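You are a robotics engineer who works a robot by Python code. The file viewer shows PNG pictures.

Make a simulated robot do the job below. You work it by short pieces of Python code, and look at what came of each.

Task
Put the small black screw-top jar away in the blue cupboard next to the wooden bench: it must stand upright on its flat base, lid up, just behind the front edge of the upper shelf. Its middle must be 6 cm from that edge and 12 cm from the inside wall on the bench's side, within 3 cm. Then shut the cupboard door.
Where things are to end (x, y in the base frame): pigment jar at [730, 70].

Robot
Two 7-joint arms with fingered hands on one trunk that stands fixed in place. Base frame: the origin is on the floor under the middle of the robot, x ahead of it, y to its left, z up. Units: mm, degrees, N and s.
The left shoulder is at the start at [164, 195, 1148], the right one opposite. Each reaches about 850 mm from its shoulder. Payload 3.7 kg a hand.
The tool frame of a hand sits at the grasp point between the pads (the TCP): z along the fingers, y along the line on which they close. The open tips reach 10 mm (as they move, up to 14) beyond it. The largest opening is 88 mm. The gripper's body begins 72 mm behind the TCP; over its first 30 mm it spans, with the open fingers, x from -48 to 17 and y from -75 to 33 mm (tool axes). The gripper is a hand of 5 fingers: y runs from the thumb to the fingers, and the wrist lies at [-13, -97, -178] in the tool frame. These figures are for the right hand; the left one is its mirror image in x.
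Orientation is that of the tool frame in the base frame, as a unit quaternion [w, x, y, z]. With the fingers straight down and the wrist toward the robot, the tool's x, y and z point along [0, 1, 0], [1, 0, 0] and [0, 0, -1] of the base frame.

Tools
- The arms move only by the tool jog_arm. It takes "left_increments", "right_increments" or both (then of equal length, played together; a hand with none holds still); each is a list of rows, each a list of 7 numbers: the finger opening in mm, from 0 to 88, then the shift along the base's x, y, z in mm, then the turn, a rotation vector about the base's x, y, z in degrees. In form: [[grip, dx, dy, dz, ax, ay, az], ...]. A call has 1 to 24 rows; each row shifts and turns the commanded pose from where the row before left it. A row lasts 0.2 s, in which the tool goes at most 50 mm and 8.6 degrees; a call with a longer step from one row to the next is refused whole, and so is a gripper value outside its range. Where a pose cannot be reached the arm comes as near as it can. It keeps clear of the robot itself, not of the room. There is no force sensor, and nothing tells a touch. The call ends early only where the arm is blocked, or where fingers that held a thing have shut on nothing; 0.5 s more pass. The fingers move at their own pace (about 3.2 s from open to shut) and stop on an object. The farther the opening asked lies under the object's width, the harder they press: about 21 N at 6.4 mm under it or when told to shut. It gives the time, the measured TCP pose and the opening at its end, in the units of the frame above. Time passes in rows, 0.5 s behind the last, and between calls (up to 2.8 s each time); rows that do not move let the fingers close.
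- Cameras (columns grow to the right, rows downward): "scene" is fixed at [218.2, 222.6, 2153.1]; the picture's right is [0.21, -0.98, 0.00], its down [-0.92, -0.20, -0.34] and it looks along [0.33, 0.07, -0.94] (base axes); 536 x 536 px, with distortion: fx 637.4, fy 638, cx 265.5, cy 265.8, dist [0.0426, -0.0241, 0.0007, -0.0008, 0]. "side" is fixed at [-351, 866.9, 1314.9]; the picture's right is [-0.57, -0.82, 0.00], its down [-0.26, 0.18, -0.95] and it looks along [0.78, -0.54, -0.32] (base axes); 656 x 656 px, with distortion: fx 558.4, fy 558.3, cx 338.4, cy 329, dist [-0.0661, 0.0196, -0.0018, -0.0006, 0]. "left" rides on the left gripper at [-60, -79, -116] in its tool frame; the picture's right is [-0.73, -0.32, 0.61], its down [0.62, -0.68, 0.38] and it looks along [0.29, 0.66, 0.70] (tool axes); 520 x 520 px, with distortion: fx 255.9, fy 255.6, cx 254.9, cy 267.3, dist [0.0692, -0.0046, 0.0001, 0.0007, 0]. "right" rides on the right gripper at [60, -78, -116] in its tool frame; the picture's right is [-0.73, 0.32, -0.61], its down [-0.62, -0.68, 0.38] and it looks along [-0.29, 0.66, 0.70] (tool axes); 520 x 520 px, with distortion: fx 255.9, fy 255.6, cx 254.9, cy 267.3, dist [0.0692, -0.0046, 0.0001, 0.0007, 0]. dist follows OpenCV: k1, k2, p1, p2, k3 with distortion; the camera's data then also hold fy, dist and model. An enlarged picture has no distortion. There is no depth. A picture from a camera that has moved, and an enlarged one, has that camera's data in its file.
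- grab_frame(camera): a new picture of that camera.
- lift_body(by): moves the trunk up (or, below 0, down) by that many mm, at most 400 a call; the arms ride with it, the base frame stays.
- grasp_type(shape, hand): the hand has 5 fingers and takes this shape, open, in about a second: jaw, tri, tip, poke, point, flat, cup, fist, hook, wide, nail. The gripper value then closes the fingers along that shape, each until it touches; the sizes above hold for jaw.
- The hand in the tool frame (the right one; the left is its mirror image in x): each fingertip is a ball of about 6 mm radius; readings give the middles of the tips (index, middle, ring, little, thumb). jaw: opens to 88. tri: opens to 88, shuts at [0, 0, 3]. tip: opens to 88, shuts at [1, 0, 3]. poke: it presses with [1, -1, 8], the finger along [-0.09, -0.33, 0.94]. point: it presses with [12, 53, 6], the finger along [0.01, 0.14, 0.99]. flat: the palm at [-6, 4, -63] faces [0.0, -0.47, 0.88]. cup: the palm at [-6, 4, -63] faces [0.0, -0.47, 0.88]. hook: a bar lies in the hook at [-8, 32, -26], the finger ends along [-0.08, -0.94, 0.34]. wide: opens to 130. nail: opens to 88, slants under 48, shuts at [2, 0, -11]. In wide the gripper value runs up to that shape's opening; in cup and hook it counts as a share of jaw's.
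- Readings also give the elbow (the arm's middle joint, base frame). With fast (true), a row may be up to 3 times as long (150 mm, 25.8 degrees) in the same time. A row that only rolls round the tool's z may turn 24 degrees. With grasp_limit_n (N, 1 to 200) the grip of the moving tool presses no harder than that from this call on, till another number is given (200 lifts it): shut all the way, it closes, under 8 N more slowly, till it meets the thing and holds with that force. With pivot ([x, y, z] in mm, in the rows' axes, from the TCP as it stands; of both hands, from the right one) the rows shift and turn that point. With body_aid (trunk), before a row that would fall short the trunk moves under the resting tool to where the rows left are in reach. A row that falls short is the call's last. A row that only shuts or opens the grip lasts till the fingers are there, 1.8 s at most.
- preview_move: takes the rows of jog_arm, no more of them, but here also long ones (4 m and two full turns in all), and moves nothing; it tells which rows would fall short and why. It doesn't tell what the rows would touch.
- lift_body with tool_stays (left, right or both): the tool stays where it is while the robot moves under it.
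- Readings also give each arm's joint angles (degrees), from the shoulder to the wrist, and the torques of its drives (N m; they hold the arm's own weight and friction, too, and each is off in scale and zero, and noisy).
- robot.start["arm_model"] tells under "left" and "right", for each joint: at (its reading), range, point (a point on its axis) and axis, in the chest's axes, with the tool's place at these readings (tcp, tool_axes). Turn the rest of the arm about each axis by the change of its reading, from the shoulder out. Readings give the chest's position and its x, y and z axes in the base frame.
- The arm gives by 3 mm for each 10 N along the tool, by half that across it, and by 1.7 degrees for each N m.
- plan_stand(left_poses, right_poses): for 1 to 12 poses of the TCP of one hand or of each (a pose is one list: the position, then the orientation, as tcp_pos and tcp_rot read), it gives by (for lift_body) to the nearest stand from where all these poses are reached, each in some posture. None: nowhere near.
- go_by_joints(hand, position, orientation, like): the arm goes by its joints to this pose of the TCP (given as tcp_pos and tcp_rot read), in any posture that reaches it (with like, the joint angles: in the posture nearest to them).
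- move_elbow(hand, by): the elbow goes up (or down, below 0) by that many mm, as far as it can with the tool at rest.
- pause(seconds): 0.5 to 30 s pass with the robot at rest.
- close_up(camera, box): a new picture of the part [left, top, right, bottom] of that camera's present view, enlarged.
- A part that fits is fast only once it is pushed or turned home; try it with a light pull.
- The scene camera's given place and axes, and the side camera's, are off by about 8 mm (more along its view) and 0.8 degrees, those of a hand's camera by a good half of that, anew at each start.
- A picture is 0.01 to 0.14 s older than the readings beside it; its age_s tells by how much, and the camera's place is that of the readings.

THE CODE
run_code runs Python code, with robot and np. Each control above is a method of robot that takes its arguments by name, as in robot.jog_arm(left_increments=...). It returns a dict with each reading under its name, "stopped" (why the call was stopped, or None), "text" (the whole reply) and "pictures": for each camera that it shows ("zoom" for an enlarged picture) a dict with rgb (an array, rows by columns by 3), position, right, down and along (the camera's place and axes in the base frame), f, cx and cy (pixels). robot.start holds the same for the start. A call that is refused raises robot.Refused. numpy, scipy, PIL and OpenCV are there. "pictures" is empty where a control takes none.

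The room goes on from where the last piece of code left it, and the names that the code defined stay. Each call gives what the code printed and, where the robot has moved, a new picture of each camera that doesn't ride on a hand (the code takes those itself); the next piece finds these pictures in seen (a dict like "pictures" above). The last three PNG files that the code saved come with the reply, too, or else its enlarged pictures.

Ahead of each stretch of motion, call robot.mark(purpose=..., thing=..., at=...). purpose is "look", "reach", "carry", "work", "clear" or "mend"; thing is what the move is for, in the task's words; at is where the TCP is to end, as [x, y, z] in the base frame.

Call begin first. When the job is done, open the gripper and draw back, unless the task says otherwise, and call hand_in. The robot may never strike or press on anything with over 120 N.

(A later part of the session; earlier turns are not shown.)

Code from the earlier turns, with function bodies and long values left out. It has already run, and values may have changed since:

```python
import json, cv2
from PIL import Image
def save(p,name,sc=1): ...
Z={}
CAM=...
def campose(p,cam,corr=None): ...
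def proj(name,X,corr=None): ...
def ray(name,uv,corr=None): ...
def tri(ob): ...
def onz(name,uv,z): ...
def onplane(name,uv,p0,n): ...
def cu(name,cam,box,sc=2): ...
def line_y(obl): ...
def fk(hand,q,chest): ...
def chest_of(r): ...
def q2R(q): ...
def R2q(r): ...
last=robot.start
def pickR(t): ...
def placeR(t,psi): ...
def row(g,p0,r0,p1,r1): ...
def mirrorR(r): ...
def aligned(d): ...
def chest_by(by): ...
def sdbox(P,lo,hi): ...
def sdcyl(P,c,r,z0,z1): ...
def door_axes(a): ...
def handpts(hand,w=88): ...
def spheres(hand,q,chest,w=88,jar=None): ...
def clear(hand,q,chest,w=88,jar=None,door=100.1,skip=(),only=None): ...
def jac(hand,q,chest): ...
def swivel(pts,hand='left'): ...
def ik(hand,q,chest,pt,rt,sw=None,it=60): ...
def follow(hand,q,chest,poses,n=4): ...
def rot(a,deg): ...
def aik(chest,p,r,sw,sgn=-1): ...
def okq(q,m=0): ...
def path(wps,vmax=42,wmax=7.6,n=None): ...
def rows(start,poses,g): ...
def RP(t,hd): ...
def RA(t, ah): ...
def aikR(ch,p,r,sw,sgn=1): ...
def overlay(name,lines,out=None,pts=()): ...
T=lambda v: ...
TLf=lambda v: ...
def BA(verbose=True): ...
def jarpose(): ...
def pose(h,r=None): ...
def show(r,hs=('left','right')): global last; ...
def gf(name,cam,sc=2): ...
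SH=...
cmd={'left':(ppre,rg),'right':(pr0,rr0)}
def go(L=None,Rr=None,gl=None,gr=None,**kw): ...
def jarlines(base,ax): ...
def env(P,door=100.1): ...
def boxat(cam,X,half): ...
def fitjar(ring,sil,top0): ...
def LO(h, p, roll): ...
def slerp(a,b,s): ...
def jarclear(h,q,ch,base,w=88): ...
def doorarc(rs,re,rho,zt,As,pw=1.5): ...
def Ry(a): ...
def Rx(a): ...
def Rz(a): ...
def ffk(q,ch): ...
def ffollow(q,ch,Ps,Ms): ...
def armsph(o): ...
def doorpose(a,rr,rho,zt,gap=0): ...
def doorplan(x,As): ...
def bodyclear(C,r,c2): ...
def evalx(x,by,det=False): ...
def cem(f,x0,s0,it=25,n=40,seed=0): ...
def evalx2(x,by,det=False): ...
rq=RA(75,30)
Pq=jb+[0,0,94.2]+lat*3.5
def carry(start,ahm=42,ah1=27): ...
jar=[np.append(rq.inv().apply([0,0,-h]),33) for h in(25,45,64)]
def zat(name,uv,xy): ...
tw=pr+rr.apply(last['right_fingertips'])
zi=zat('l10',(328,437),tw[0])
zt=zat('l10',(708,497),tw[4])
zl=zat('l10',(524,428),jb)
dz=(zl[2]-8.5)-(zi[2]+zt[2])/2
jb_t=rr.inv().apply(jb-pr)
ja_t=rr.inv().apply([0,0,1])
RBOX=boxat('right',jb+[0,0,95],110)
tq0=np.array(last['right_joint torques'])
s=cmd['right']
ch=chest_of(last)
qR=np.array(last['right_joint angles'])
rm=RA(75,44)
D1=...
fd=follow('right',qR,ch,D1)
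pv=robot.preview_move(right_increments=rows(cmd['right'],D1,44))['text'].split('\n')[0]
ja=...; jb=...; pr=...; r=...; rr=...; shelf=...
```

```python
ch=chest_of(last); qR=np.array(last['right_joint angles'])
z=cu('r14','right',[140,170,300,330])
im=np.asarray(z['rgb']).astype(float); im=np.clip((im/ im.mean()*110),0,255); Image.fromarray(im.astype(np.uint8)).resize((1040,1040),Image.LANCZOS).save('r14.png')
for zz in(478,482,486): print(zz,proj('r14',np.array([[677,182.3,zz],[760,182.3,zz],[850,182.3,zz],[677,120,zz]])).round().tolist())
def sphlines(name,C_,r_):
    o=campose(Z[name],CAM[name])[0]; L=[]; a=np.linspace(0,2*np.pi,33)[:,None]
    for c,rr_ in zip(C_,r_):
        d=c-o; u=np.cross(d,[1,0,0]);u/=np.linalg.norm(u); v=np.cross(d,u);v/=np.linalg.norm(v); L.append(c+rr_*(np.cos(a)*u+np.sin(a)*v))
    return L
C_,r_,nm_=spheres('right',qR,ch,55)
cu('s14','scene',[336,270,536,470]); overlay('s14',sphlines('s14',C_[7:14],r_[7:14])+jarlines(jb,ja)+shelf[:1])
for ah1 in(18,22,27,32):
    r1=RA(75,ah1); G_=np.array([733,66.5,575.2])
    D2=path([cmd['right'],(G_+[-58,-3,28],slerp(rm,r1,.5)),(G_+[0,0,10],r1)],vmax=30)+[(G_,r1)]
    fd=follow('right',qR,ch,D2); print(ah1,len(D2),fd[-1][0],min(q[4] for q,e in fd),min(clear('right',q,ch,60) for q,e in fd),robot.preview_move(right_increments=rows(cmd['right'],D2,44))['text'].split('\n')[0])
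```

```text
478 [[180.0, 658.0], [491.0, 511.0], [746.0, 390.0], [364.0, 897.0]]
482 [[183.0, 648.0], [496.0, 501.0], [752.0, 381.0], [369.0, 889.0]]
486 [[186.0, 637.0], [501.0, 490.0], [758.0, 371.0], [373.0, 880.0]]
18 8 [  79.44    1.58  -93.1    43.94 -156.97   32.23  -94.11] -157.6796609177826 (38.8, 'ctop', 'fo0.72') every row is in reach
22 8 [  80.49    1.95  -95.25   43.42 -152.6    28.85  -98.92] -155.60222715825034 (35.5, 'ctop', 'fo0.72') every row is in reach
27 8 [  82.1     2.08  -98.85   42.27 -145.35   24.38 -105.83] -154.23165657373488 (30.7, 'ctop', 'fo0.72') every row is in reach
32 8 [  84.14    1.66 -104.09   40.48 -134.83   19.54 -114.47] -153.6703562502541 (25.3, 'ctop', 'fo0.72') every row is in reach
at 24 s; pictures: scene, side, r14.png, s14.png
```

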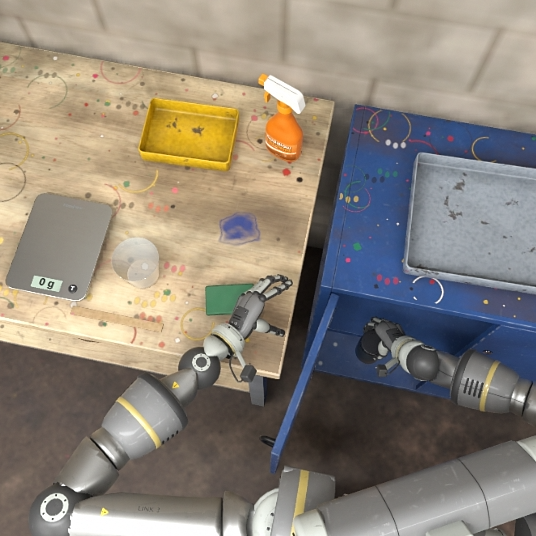

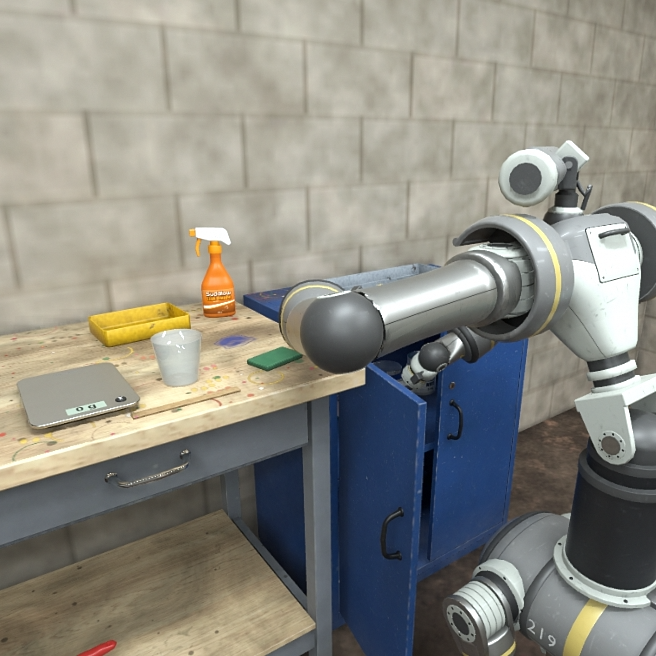

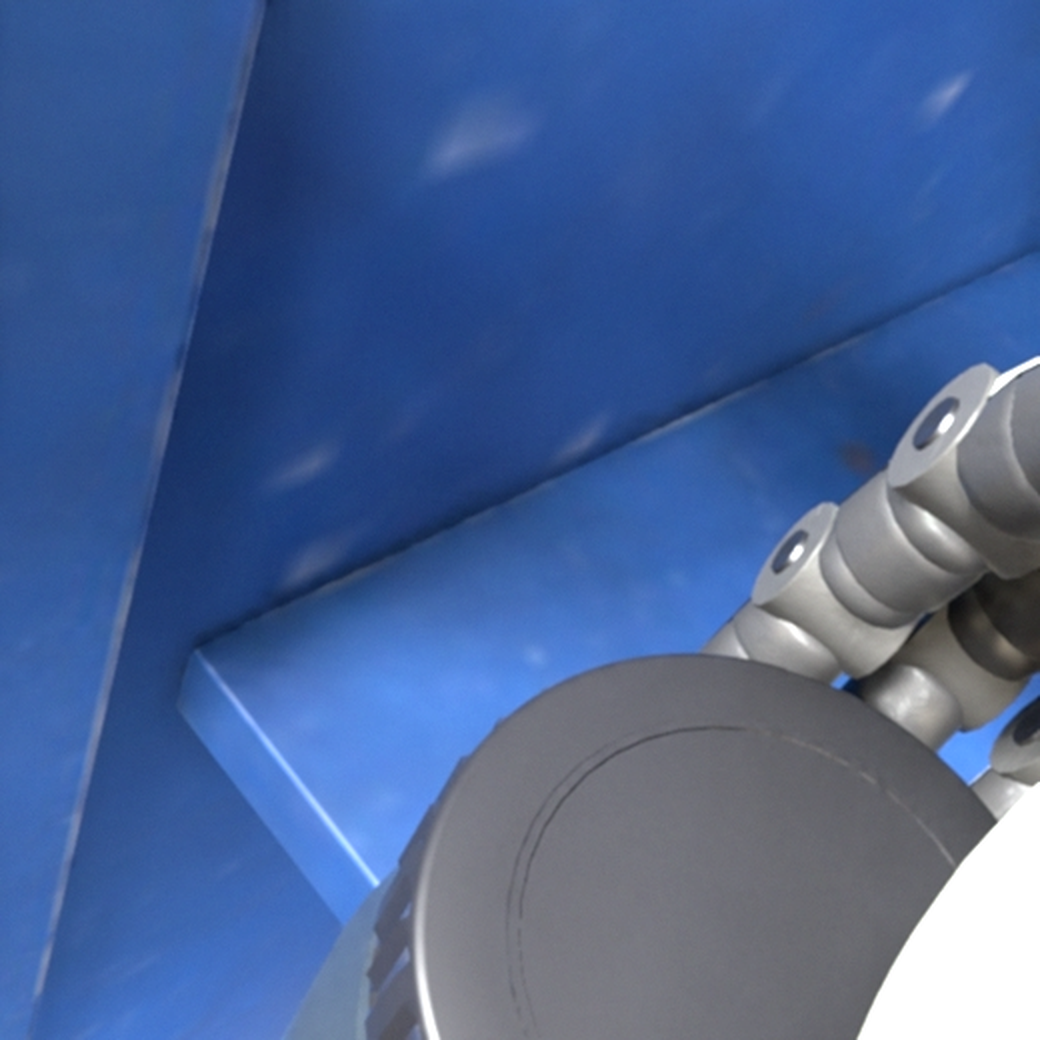

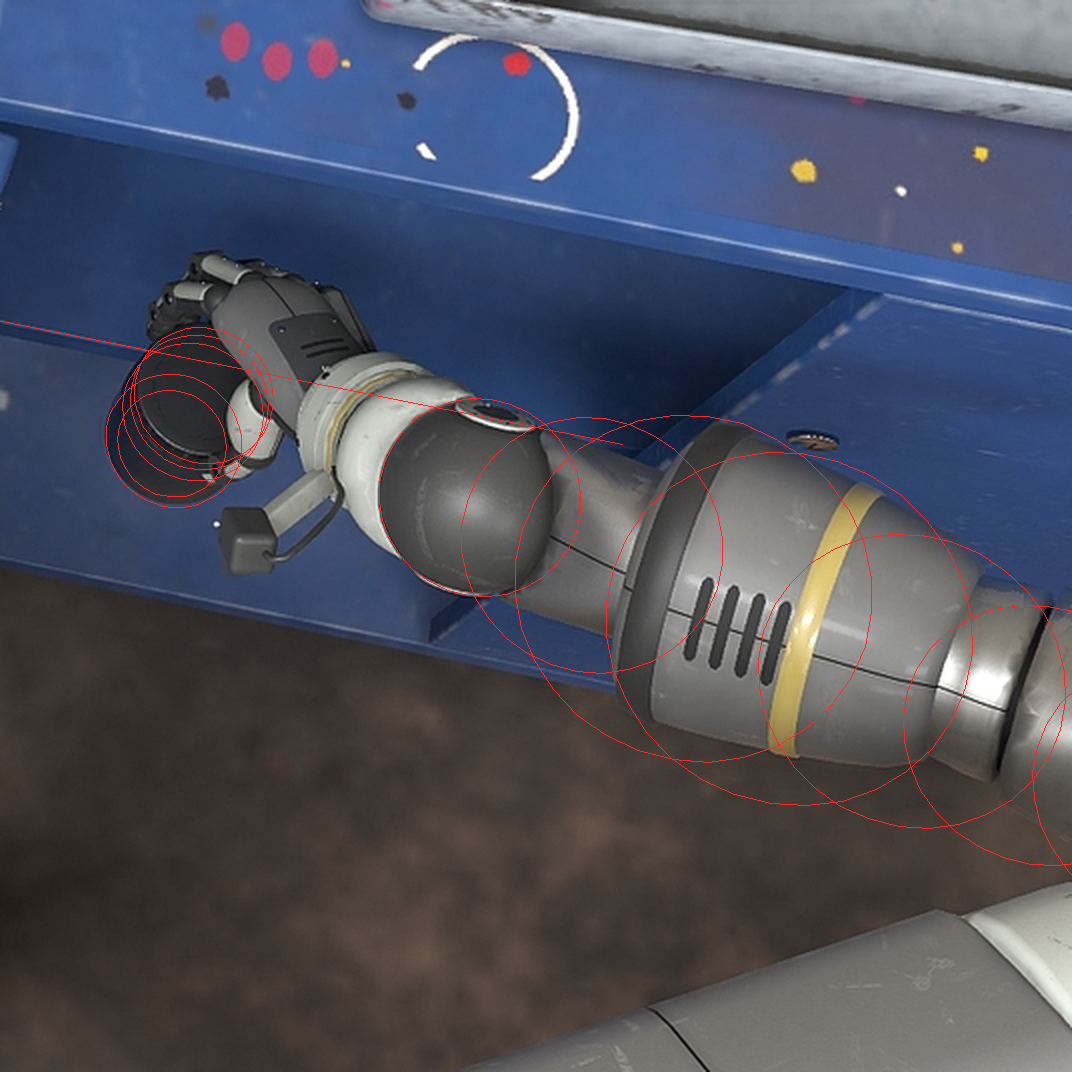

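```python
r1=RA(75,22); off=r1.apply(jb_t); print(off)
G_=np.array([734,65,482.])-off; G_[2]=574.6; print(G_)
D2=path([cmd['right'],(G_+[-58,-3,30],slerp(rm,r1,.5)),(G_+[-2,0,11],r1)],vmax=30)+[(G_+[0,0,5.5],r1),(G_+[0,0,2],r1),(G_,r1)]
robot.mark(purpose='carry',thing='small black screw-top jar',at=[float(v) for v in G_])
r=go(Rr=D2,gr=44); print(r['right_fingertips'],r['right_joint torques'])
pr,rr=pose('right'); jb=pr+rr.apply(jb_t); ja=rr.apply(ja_t); print(jb,ja)
cu('r15','right',RBOX); overlay('r15',jarlines(jb,ja))
cu('r16','right',[0,100,360,460]); overlay('r16',shelf)
cu('l16','left',boxat('left',jb+[0,0,50],50)); overlay('l16',jarlines(jb,ja))
```

```text
[ -1.68  -3.49 -93.18]
[735.68  68.49 574.6 ]
stopped None t 26.3 chest [172.6, -0.2, 1126.8]
right [735.3, 67.1, 574.1] [-0.094, 0.683, 0.719, 0.091] w 49.3 q [80.4, 1.2, -95.1, 41.7, -152.1, 28.0, -99.7] elbow [452.6, -174.1, 910.2] sw -10
  err [-0.38 -1.39 -0.5 ] [ 0.04 -0.14 -0.04]
[[5.8, 32.2, 3.3], [-9.3, 33.4, 3.3], [-23.0, 29.0, 0.2], [-35.8, 27.6, -9.5], [0.3, -32.7, 2.7]] [14.68, -3.78, 3.44, 1.29, -0.3, -0.61, -0.07]
[733.84  63.68 480.92] [0.   0.01 1.  ]
at 26 s; pictures: scene, side, r15.png, r16.png, l16.png
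```

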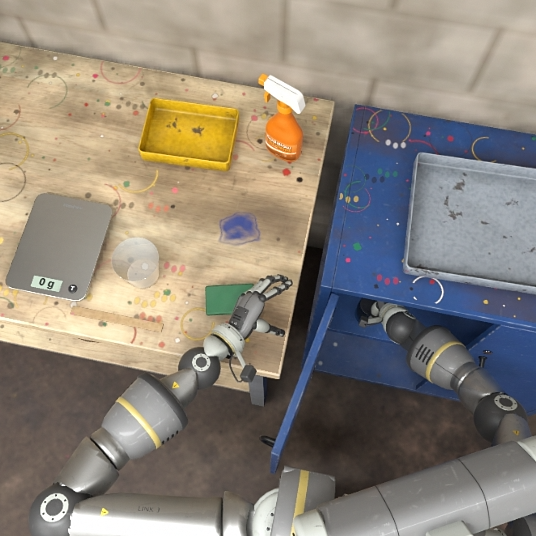

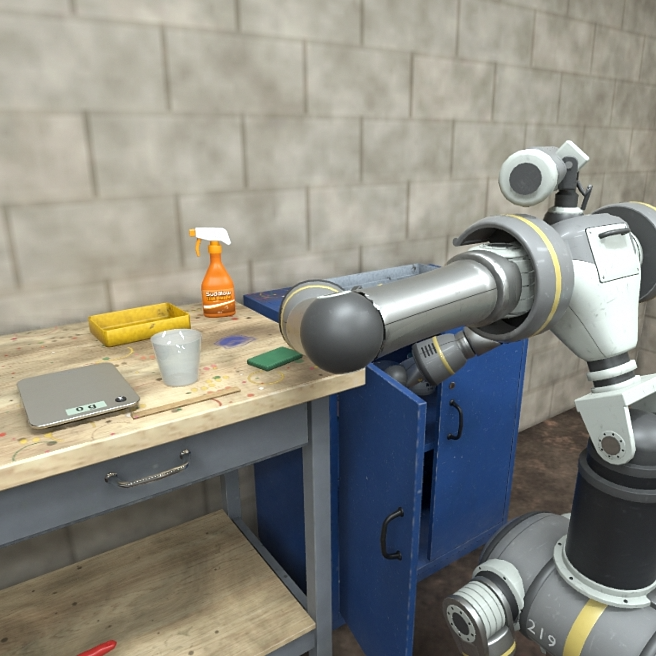

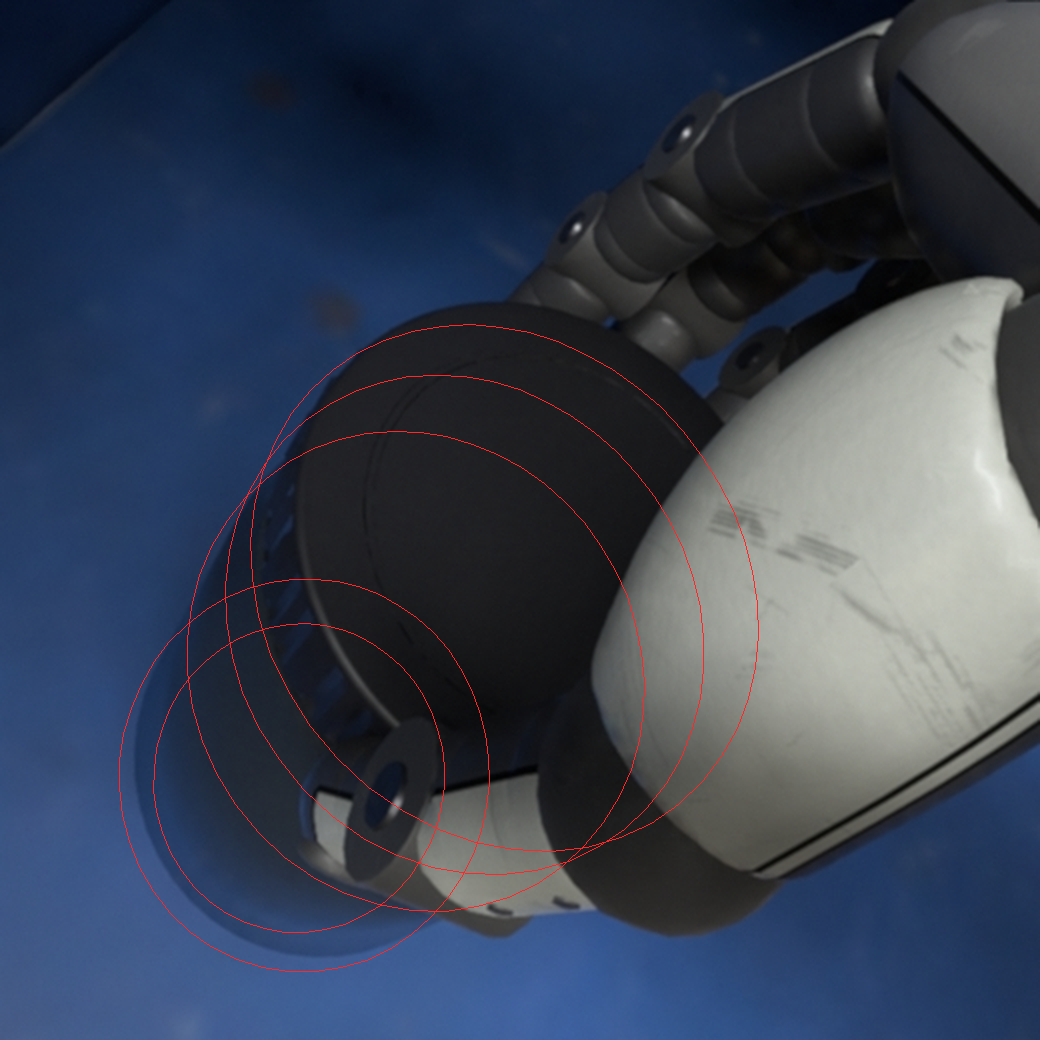

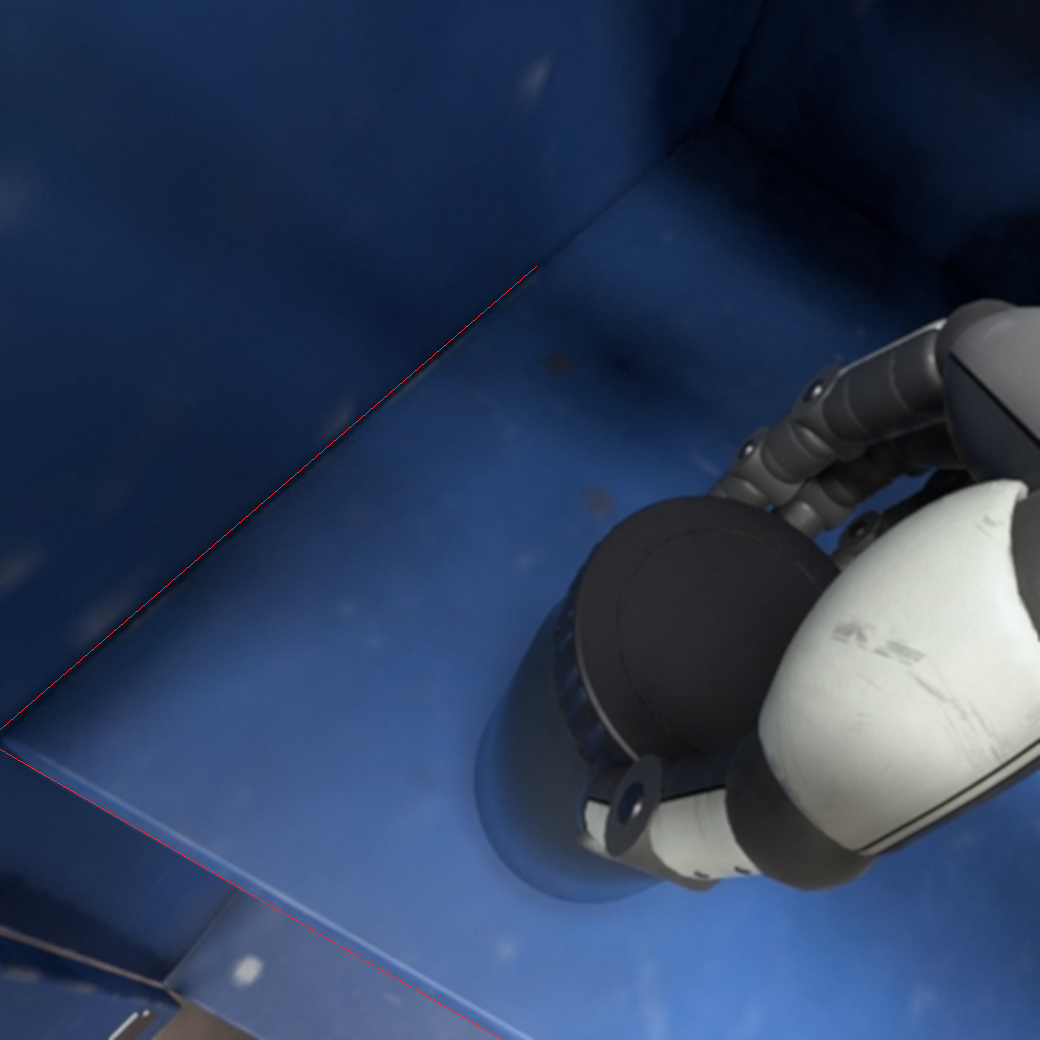

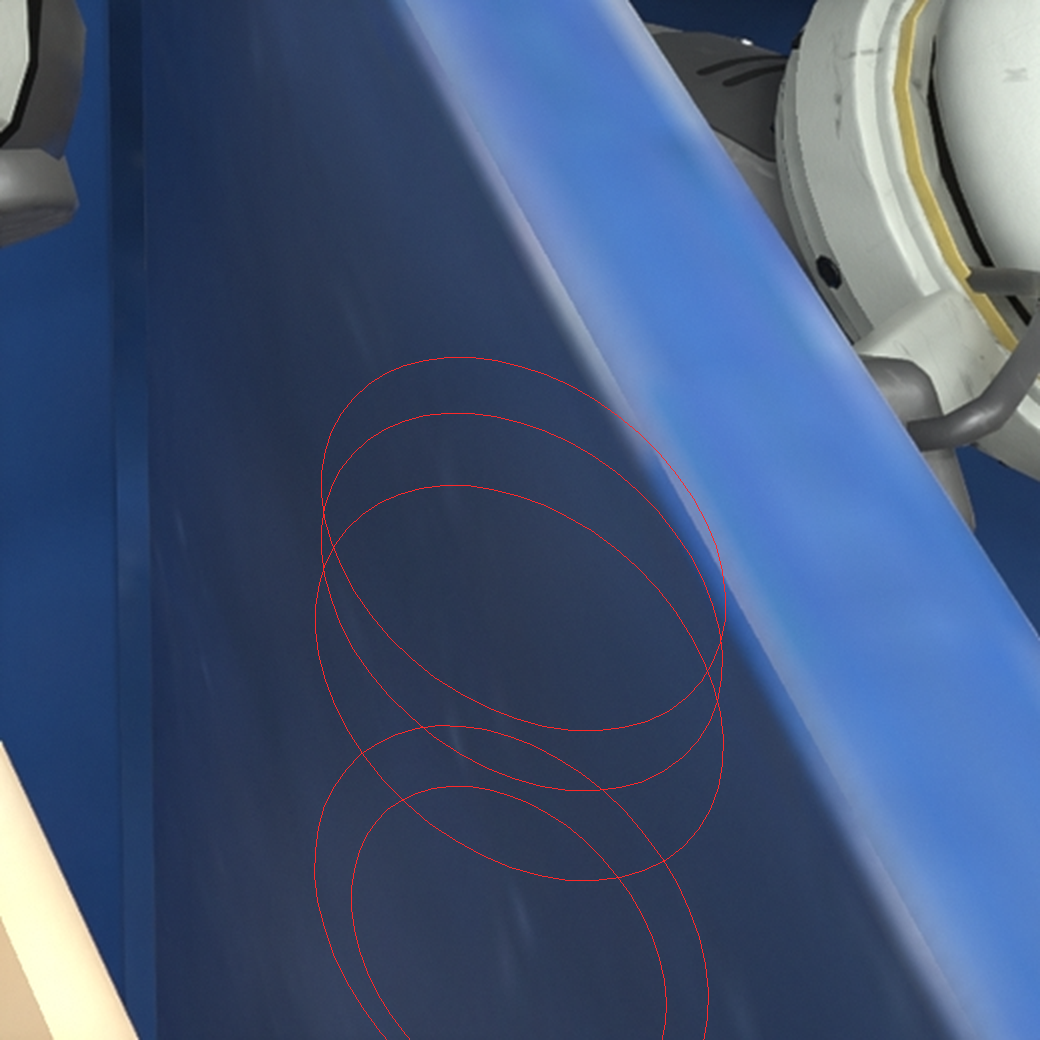

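```python
for o in({'r14':(535,656),'r16':(347,607)},{'r14':(857,457),'r16':(558,363)},{'r14':(197,650),'r16':(3,738)},{'r14':(197,650),'r16':(3,738),'rc':(309,524)},{'r14':(535,656),'r16':(347,607),'rc':(540,457)}):
    X=tri(o); print(X,[(proj(n,X)-uv).round() for n,uv in o.items()])
line_y([('r14',(205,660)),('r14',(375,882)),('r13',(560,843)),('r13',(715,1035)),('r16',(60,772)),('r16',(525,1035))])
line_y(SH+[('r14',(205,660)),('r14',(375,882)),('r13',(560,843)),('r13',(715,1035)),('r16',(60,772)),('r16',(525,1035))])
g=lambda n:np.clip(cv2.equalizeHist(cv2.cvtColor(np.asarray(Z[n]['rgb']).astype(np.uint8),cv2.COLOR_RGB2GRAY)),0,255)
Image.fromarray(np.hstack([g('r11')[130:500,50:380],g('r12')[130:500,50:380],g('r15')[130:500,50:380]])).resize((1980,740),Image.LANCZOS).save('cmp.png')
```

```text
[743.17 145.61 478.74] [array([1., 1.]), array([-1., -0.])]
[864.85 150.24 478.13] [array([2., 1.]), array([-1., -0.])]
[678.98 180.37 482.2 ] [array([0., 0.]), array([-0., -0.])]
[678.77 180.77 481.51] [array([-2.,  1.]), array([-2.,  1.]), array([ 2., -1.])]
[740.16 144.48 483.25] [array([-0., -1.]), array([-4.,  3.]), array([ 4., -2.])]
[679.63 478.  ] res [ 1.24  1.02 -2.61  0.28 -0.48  0.57] [np.float64(178.3), np.float64(120.9), np.float64(-38.9), np.float64(-153.7), np.float64(170.1), np.float64(48.2)]
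[678.09 480.19] res [-0.33 -1.75 -0.54 -1.05 -0.04 -1.32  0.15  0.38  1.71  1.49 -2.11  0.75  0.89  1.94] [np.float64(155.1), np.float64(-181.7), np.float64(117.6), np.float64(-132.6), np.float64(173.2), np.float64(-124.0), np.float64(-146.8), np.float64(-184.3), np.float64(176.8), np.float64(120.1), np.float64(-38.0), np.float64(-151.5), np.float64(162.6), np.float64(51.8)]
at 26 s; pictures: cmp.png
```

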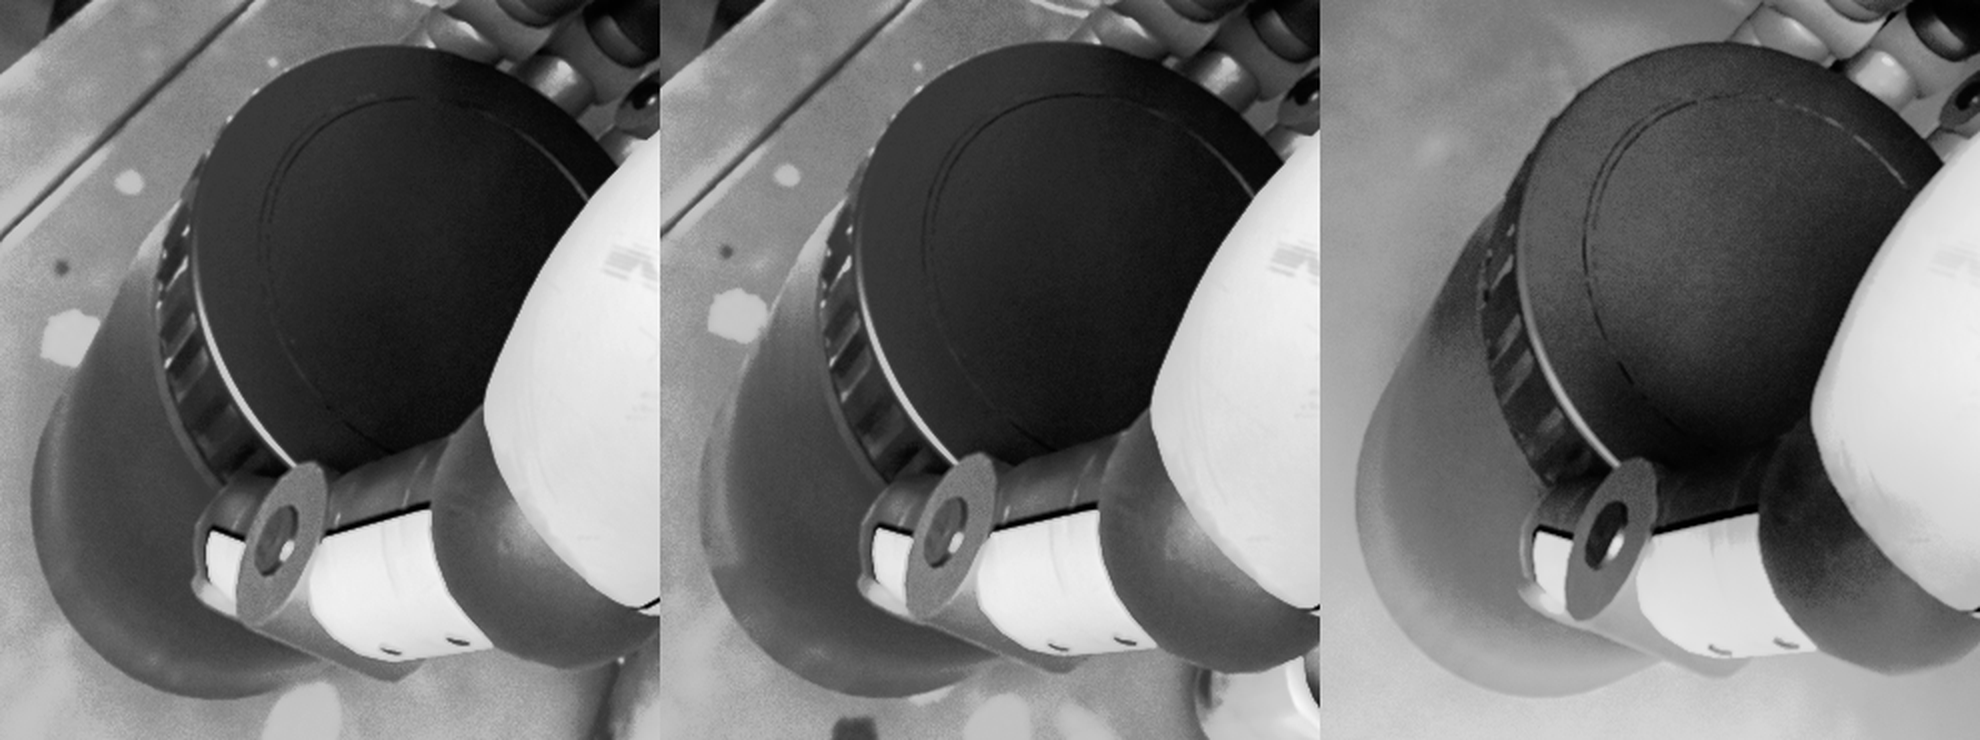

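```python
ch=chest_of(last); qR=np.array(last['right_joint angles']); G2=G_+[0,0,-1.5]; jfin=np.array([734.5,63.7,480.5])
Ro=path([(G2,r1),(G2+[-4,-12,31],r1),(G2+[-60,-25,62],slerp(r1,rm,.5)),(np.array([570,10,700.]),rm)],vmax=36)
fd=follow('right',qR,ch,Ro,n=2); print(len(Ro),fd[-1][0],min(q[4] for q,e in fd),min(clear('right',q,ch,84) for q,e in fd))
fine=path([(G2,r1)]+Ro[:4],vmax=4); print([jarclear('right',q,ch,jfin,84)[0] for q,e in follow('right',qR,ch,fine,n=1)])
pv=robot.preview_move(right_increments=rows(cmd['right'],Ro,84))['text'].split('\n')[0]; print(pv)
robot.mark(purpose='carry',thing='small black screw-top jar',at=[float(v) for v in G2])
r=go(Rr=[(G2,r1)],gr=44); print(r['right_joint torques'])
robot.mark(purpose='clear',thing='small black screw-top jar',at=[570.,10.,700.])
r=go(Rr=[(G2,r1)],gr=84); print(r['right_joint torques'])
cu('r17','right',RBOX); overlay('r17',jarlines(jfin,[0,0,1]))
```

```text
8 [  88.18   35.96  -99.88  109.78 -155.93   45.46 -101.87] -155.93353884652723 (21.3, 'ctop', 'fo0.72')
[np.float64(8.3), np.float64(8.4), np.float64(8.6), np.float64(9.3), np.float64(10.9), np.float64(11.5), np.float64(12.6), np.float64(14.1), np.float64(16.0), np.float64(18.0), np.float64(20.1), np.float64(22.2), np.float64(23.7), np.float64(24.9), np.float64(26.1), np.float64(27.4), np.float64(28.7), np.float64(29.7), np.float64(30.8), np.float64(32.1), np.float64(33.6), np.float64(35.3), np.float64(37.0), np.float64(38.7), np.float64(40.4), np.float64(42.1), np.float64(43.8), np.float64(45.5), np.float64(47.3), np.float64(48.8), np.float64(49.5)]
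every row is in reach
stopped None t 26.7 chest [172.4, -0.2, 1126.9]
right [735.4, 67.2, 574.0] [-0.093, 0.683, 0.719, 0.091] w 49.3 q [80.4, 1.1, -95.1, 41.5, -152.2, 27.9, -99.7] elbow [453.7, -169.4, 910.5] sw -10
  err [-0.28 -1.29  0.9 ] [-0.04 -0.22 -0.05]
[13.38, -3.21, 2.96, 1.45, -0.14, -0.43, -0.12]
stopped None t 28.4 chest [172.6, -0.2, 1126.8]
right [736.7, 67.0, 573.1] [-0.093, 0.683, 0.719, 0.091] w 83.7 q [80.3, 0.9, -95.1, 41.1, -152.1, 27.7, -99.8] elbow [451.9, -168.3, 908.8] sw -10
  err [ 1.02 -1.49  0.  ] [-0.04 -0.22 -0.05]
[14.88, -3.32, 3.34, 1.27, -0.24, -0.52, -0.14]
at 28 s; pictures: scene, side, r17.png
```

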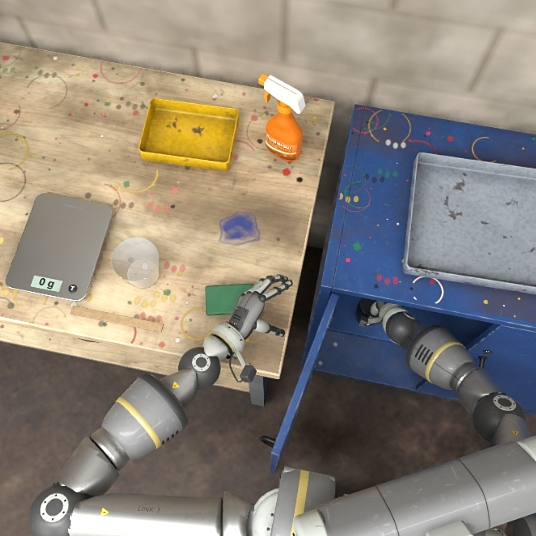

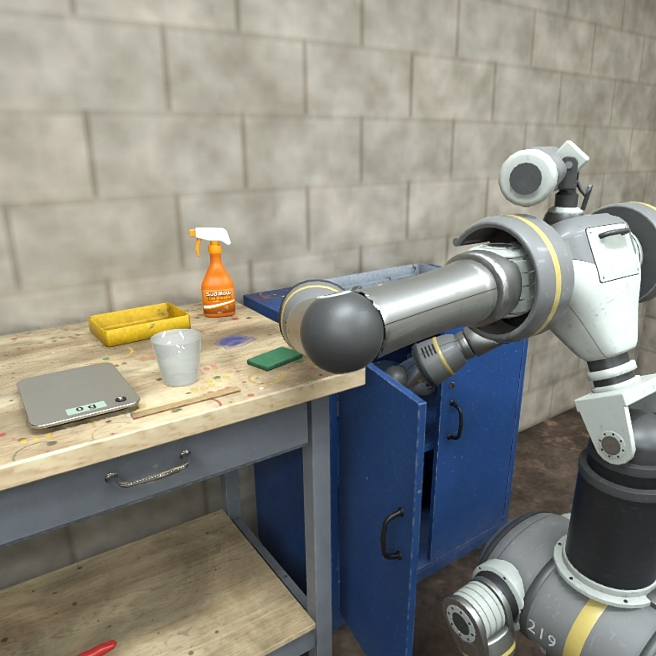

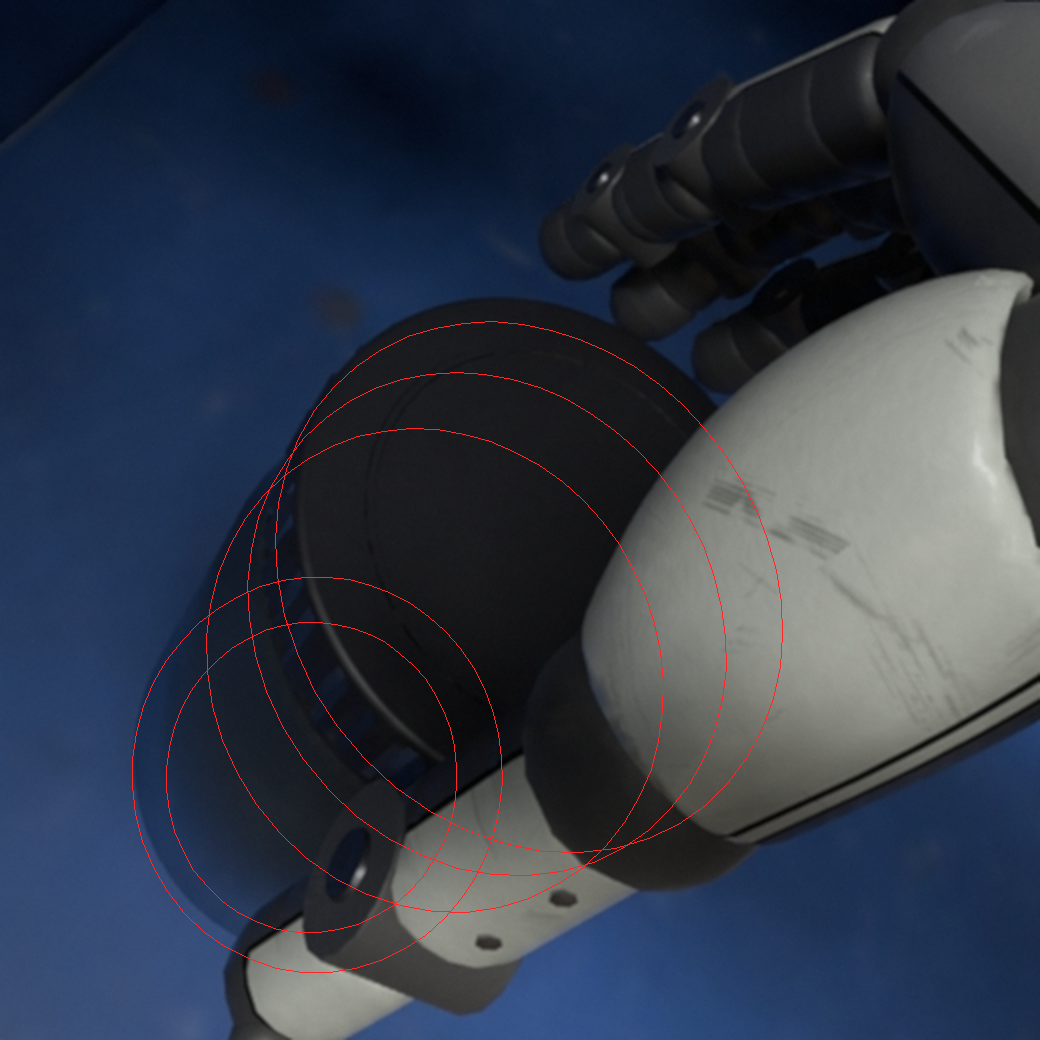

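```python
ch=chest_of(last); qR=np.array(last['right_joint angles'])
rend=RA(80,22); PEND=np.array([530,-290,790.])
Ro=path([(G2,r1),(G2+[-5,-14,29],r1),(G2+[-65,-28,55],RA(75,30)),(np.array([570,-25,680.]),RA(78,36)),(PEND,rend)],vmax=42)
fd=follow('right',qR,ch,Ro,n=3)
for (q,e),(p_,_) in zip(fd,Ro): print(p_.round(),q.round(),'%.4f'%e,fk('right',q,ch)[2][3].round(),clear('right',q,ch,84),jarclear('right',q,ch,jfin,84))
fine=path([(G2,r1)]+Ro[:3],vmax=4); jc=min(jarclear('right',q,ch,jfin+[2,1,1],84)[0] for q,e in follow('right',qR,ch,fine,n=1)); print(jc)
pv=robot.preview_move(right_increments=rows(cmd['right'],Ro,84))['text'].split('\n')[0]; print(pv)
if 'every row' in pv and jc>4 and min(clear('right',q,ch,84)[0] for q,e in fd)>18:
    robot.mark(purpose='clear',thing='small black screw-top jar',at=[float(v) for v in PEND])
    r=go(Rr=Ro,gr=84)
    cu('s18','scene',[315,275,425,385]); overlay('s18',jarlines(jfin+[1.5,1,1],[0,0,1])+shelf[:1])
    cu('r18','right',[0,0,520,520])
```

```text
[735.  62. 587.] [  81.    4.  -95.   48. -153.   31.  -99.] 0.0000 [ 456. -190.  915.] (33.3, 'ctop', 'fo0.72') (np.float64(10.6), 'h4')
[721.  50. 611.] [  83.   11.  -94.   61. -155.   37.  -97.] 0.0000 [ 460. -230.  923.] (25.2, 'ctop', 'fo0.72') (np.float64(19.8), 'h4')
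[684.  44. 623.] [  83.   18.  -96.   74. -157.   39.  -97.] 0.0000 [ 455. -267.  927.] (39.0, 'ctop', 'fo0.72') (np.float64(30.4), 'h8')
[649.  32. 638.] [  83.   23.  -97.   85. -158.   42.  -97.] 0.0000 [ 448. -300.  933.] (55.8, 'ctop', 'fo0.72') (np.float64(47.6), 'h4')
[616.  16. 652.] [  84.   29.  -98.   95. -160.   44.  -97.] 0.0000 [ 440. -330.  941.] (74.2, 'rdoor', 'fo0.72') (np.float64(76.2), 'h4')
[586.  -4. 666.] [  84.   34.  -99.  104. -161.   47.  -98.] 0.0000 [ 429. -359.  951.] (93.2, 'rdoor', 'fo0.72') (np.float64(110.9), 'h4')
[567. -32. 685.] [  86.   41. -100.  112. -162.   48.  -99.] 0.0000 [ 416. -390.  966.] (93.6, 'rdoor', 'h20') (np.float64(146.4), 'h4')
[556. -65. 703.] [  87.   47. -100.  118. -161.   48. -100.] 0.0000 [ 398. -420.  984.] (71.1, 'rdoor', 'h15') (np.float64(179.7), 'h0')
[ 548. -100.  720.] [  89.   54. -101.  122. -160.   46. -102.] 0.0000 [ 377. -448. 1004.] (49.5, 'rdoor', 'h14') (np.float64(213.1), 'h0')
[ 541. -135.  735.] [  90.   61. -101.  126. -158.   44. -104.] 0.0000 [ 352. -473. 1025.] (36.5, 'rdoor', 'h13') (np.float64(246.9), 'h0')
[ 536. -171.  750.] [  92.   68. -102.  128. -155.   41. -107.] 0.0000 [ 323. -493. 1046.] (40.8, 'rdoor', 'h13') (np.float64(281.3), 'h0')
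[ 533. -208.  763.] [  95.   75. -103.  130. -152.   39. -110.] 0.0000 [ 293. -509. 1065.] (45.0, 'rdoor', 'h13') (np.float64(316.3), 'h0')
[ 531. -245.  776.] [  97.   81. -103.  130. -146.   36. -115.] 0.0000 [ 263. -519. 1081.] (48.3, 'rdoor', 'h13') (np.float64(352.0), 'h0')
[ 530. -275.  785.] [  98.   86. -103.  129. -141.   34. -119.] 0.0000 [ 239. -525. 1092.] (50.3, 'rdoor', 'h13') (np.float64(381.1), 'h0')
[ 530. -290.  790.] [  99.   88. -102.  129. -139.   33. -122.] 0.0000 [ 228. -527. 1097.] (51.1, 'rdoor', 'h13') (np.float64(395.8), 'h0')
8.3
every row is in reach
stopped None t 31.9 chest [172.8, -0.2, 1126.6]
right [530.9, -290.3, 790.0] [-0.068, 0.649, 0.756, 0.057] w 80.5 q [97.4, 87.9, -100.8, 128.5, -138.0, 33.2, -122.2] elbow [226.5, -526.8, 1100.5] sw 16
  err [ 0.9 -0.3  0. ] [ 0.16  0.14 -0.24]
at 32 s; pictures: scene, side, s18.png, r18.png
```

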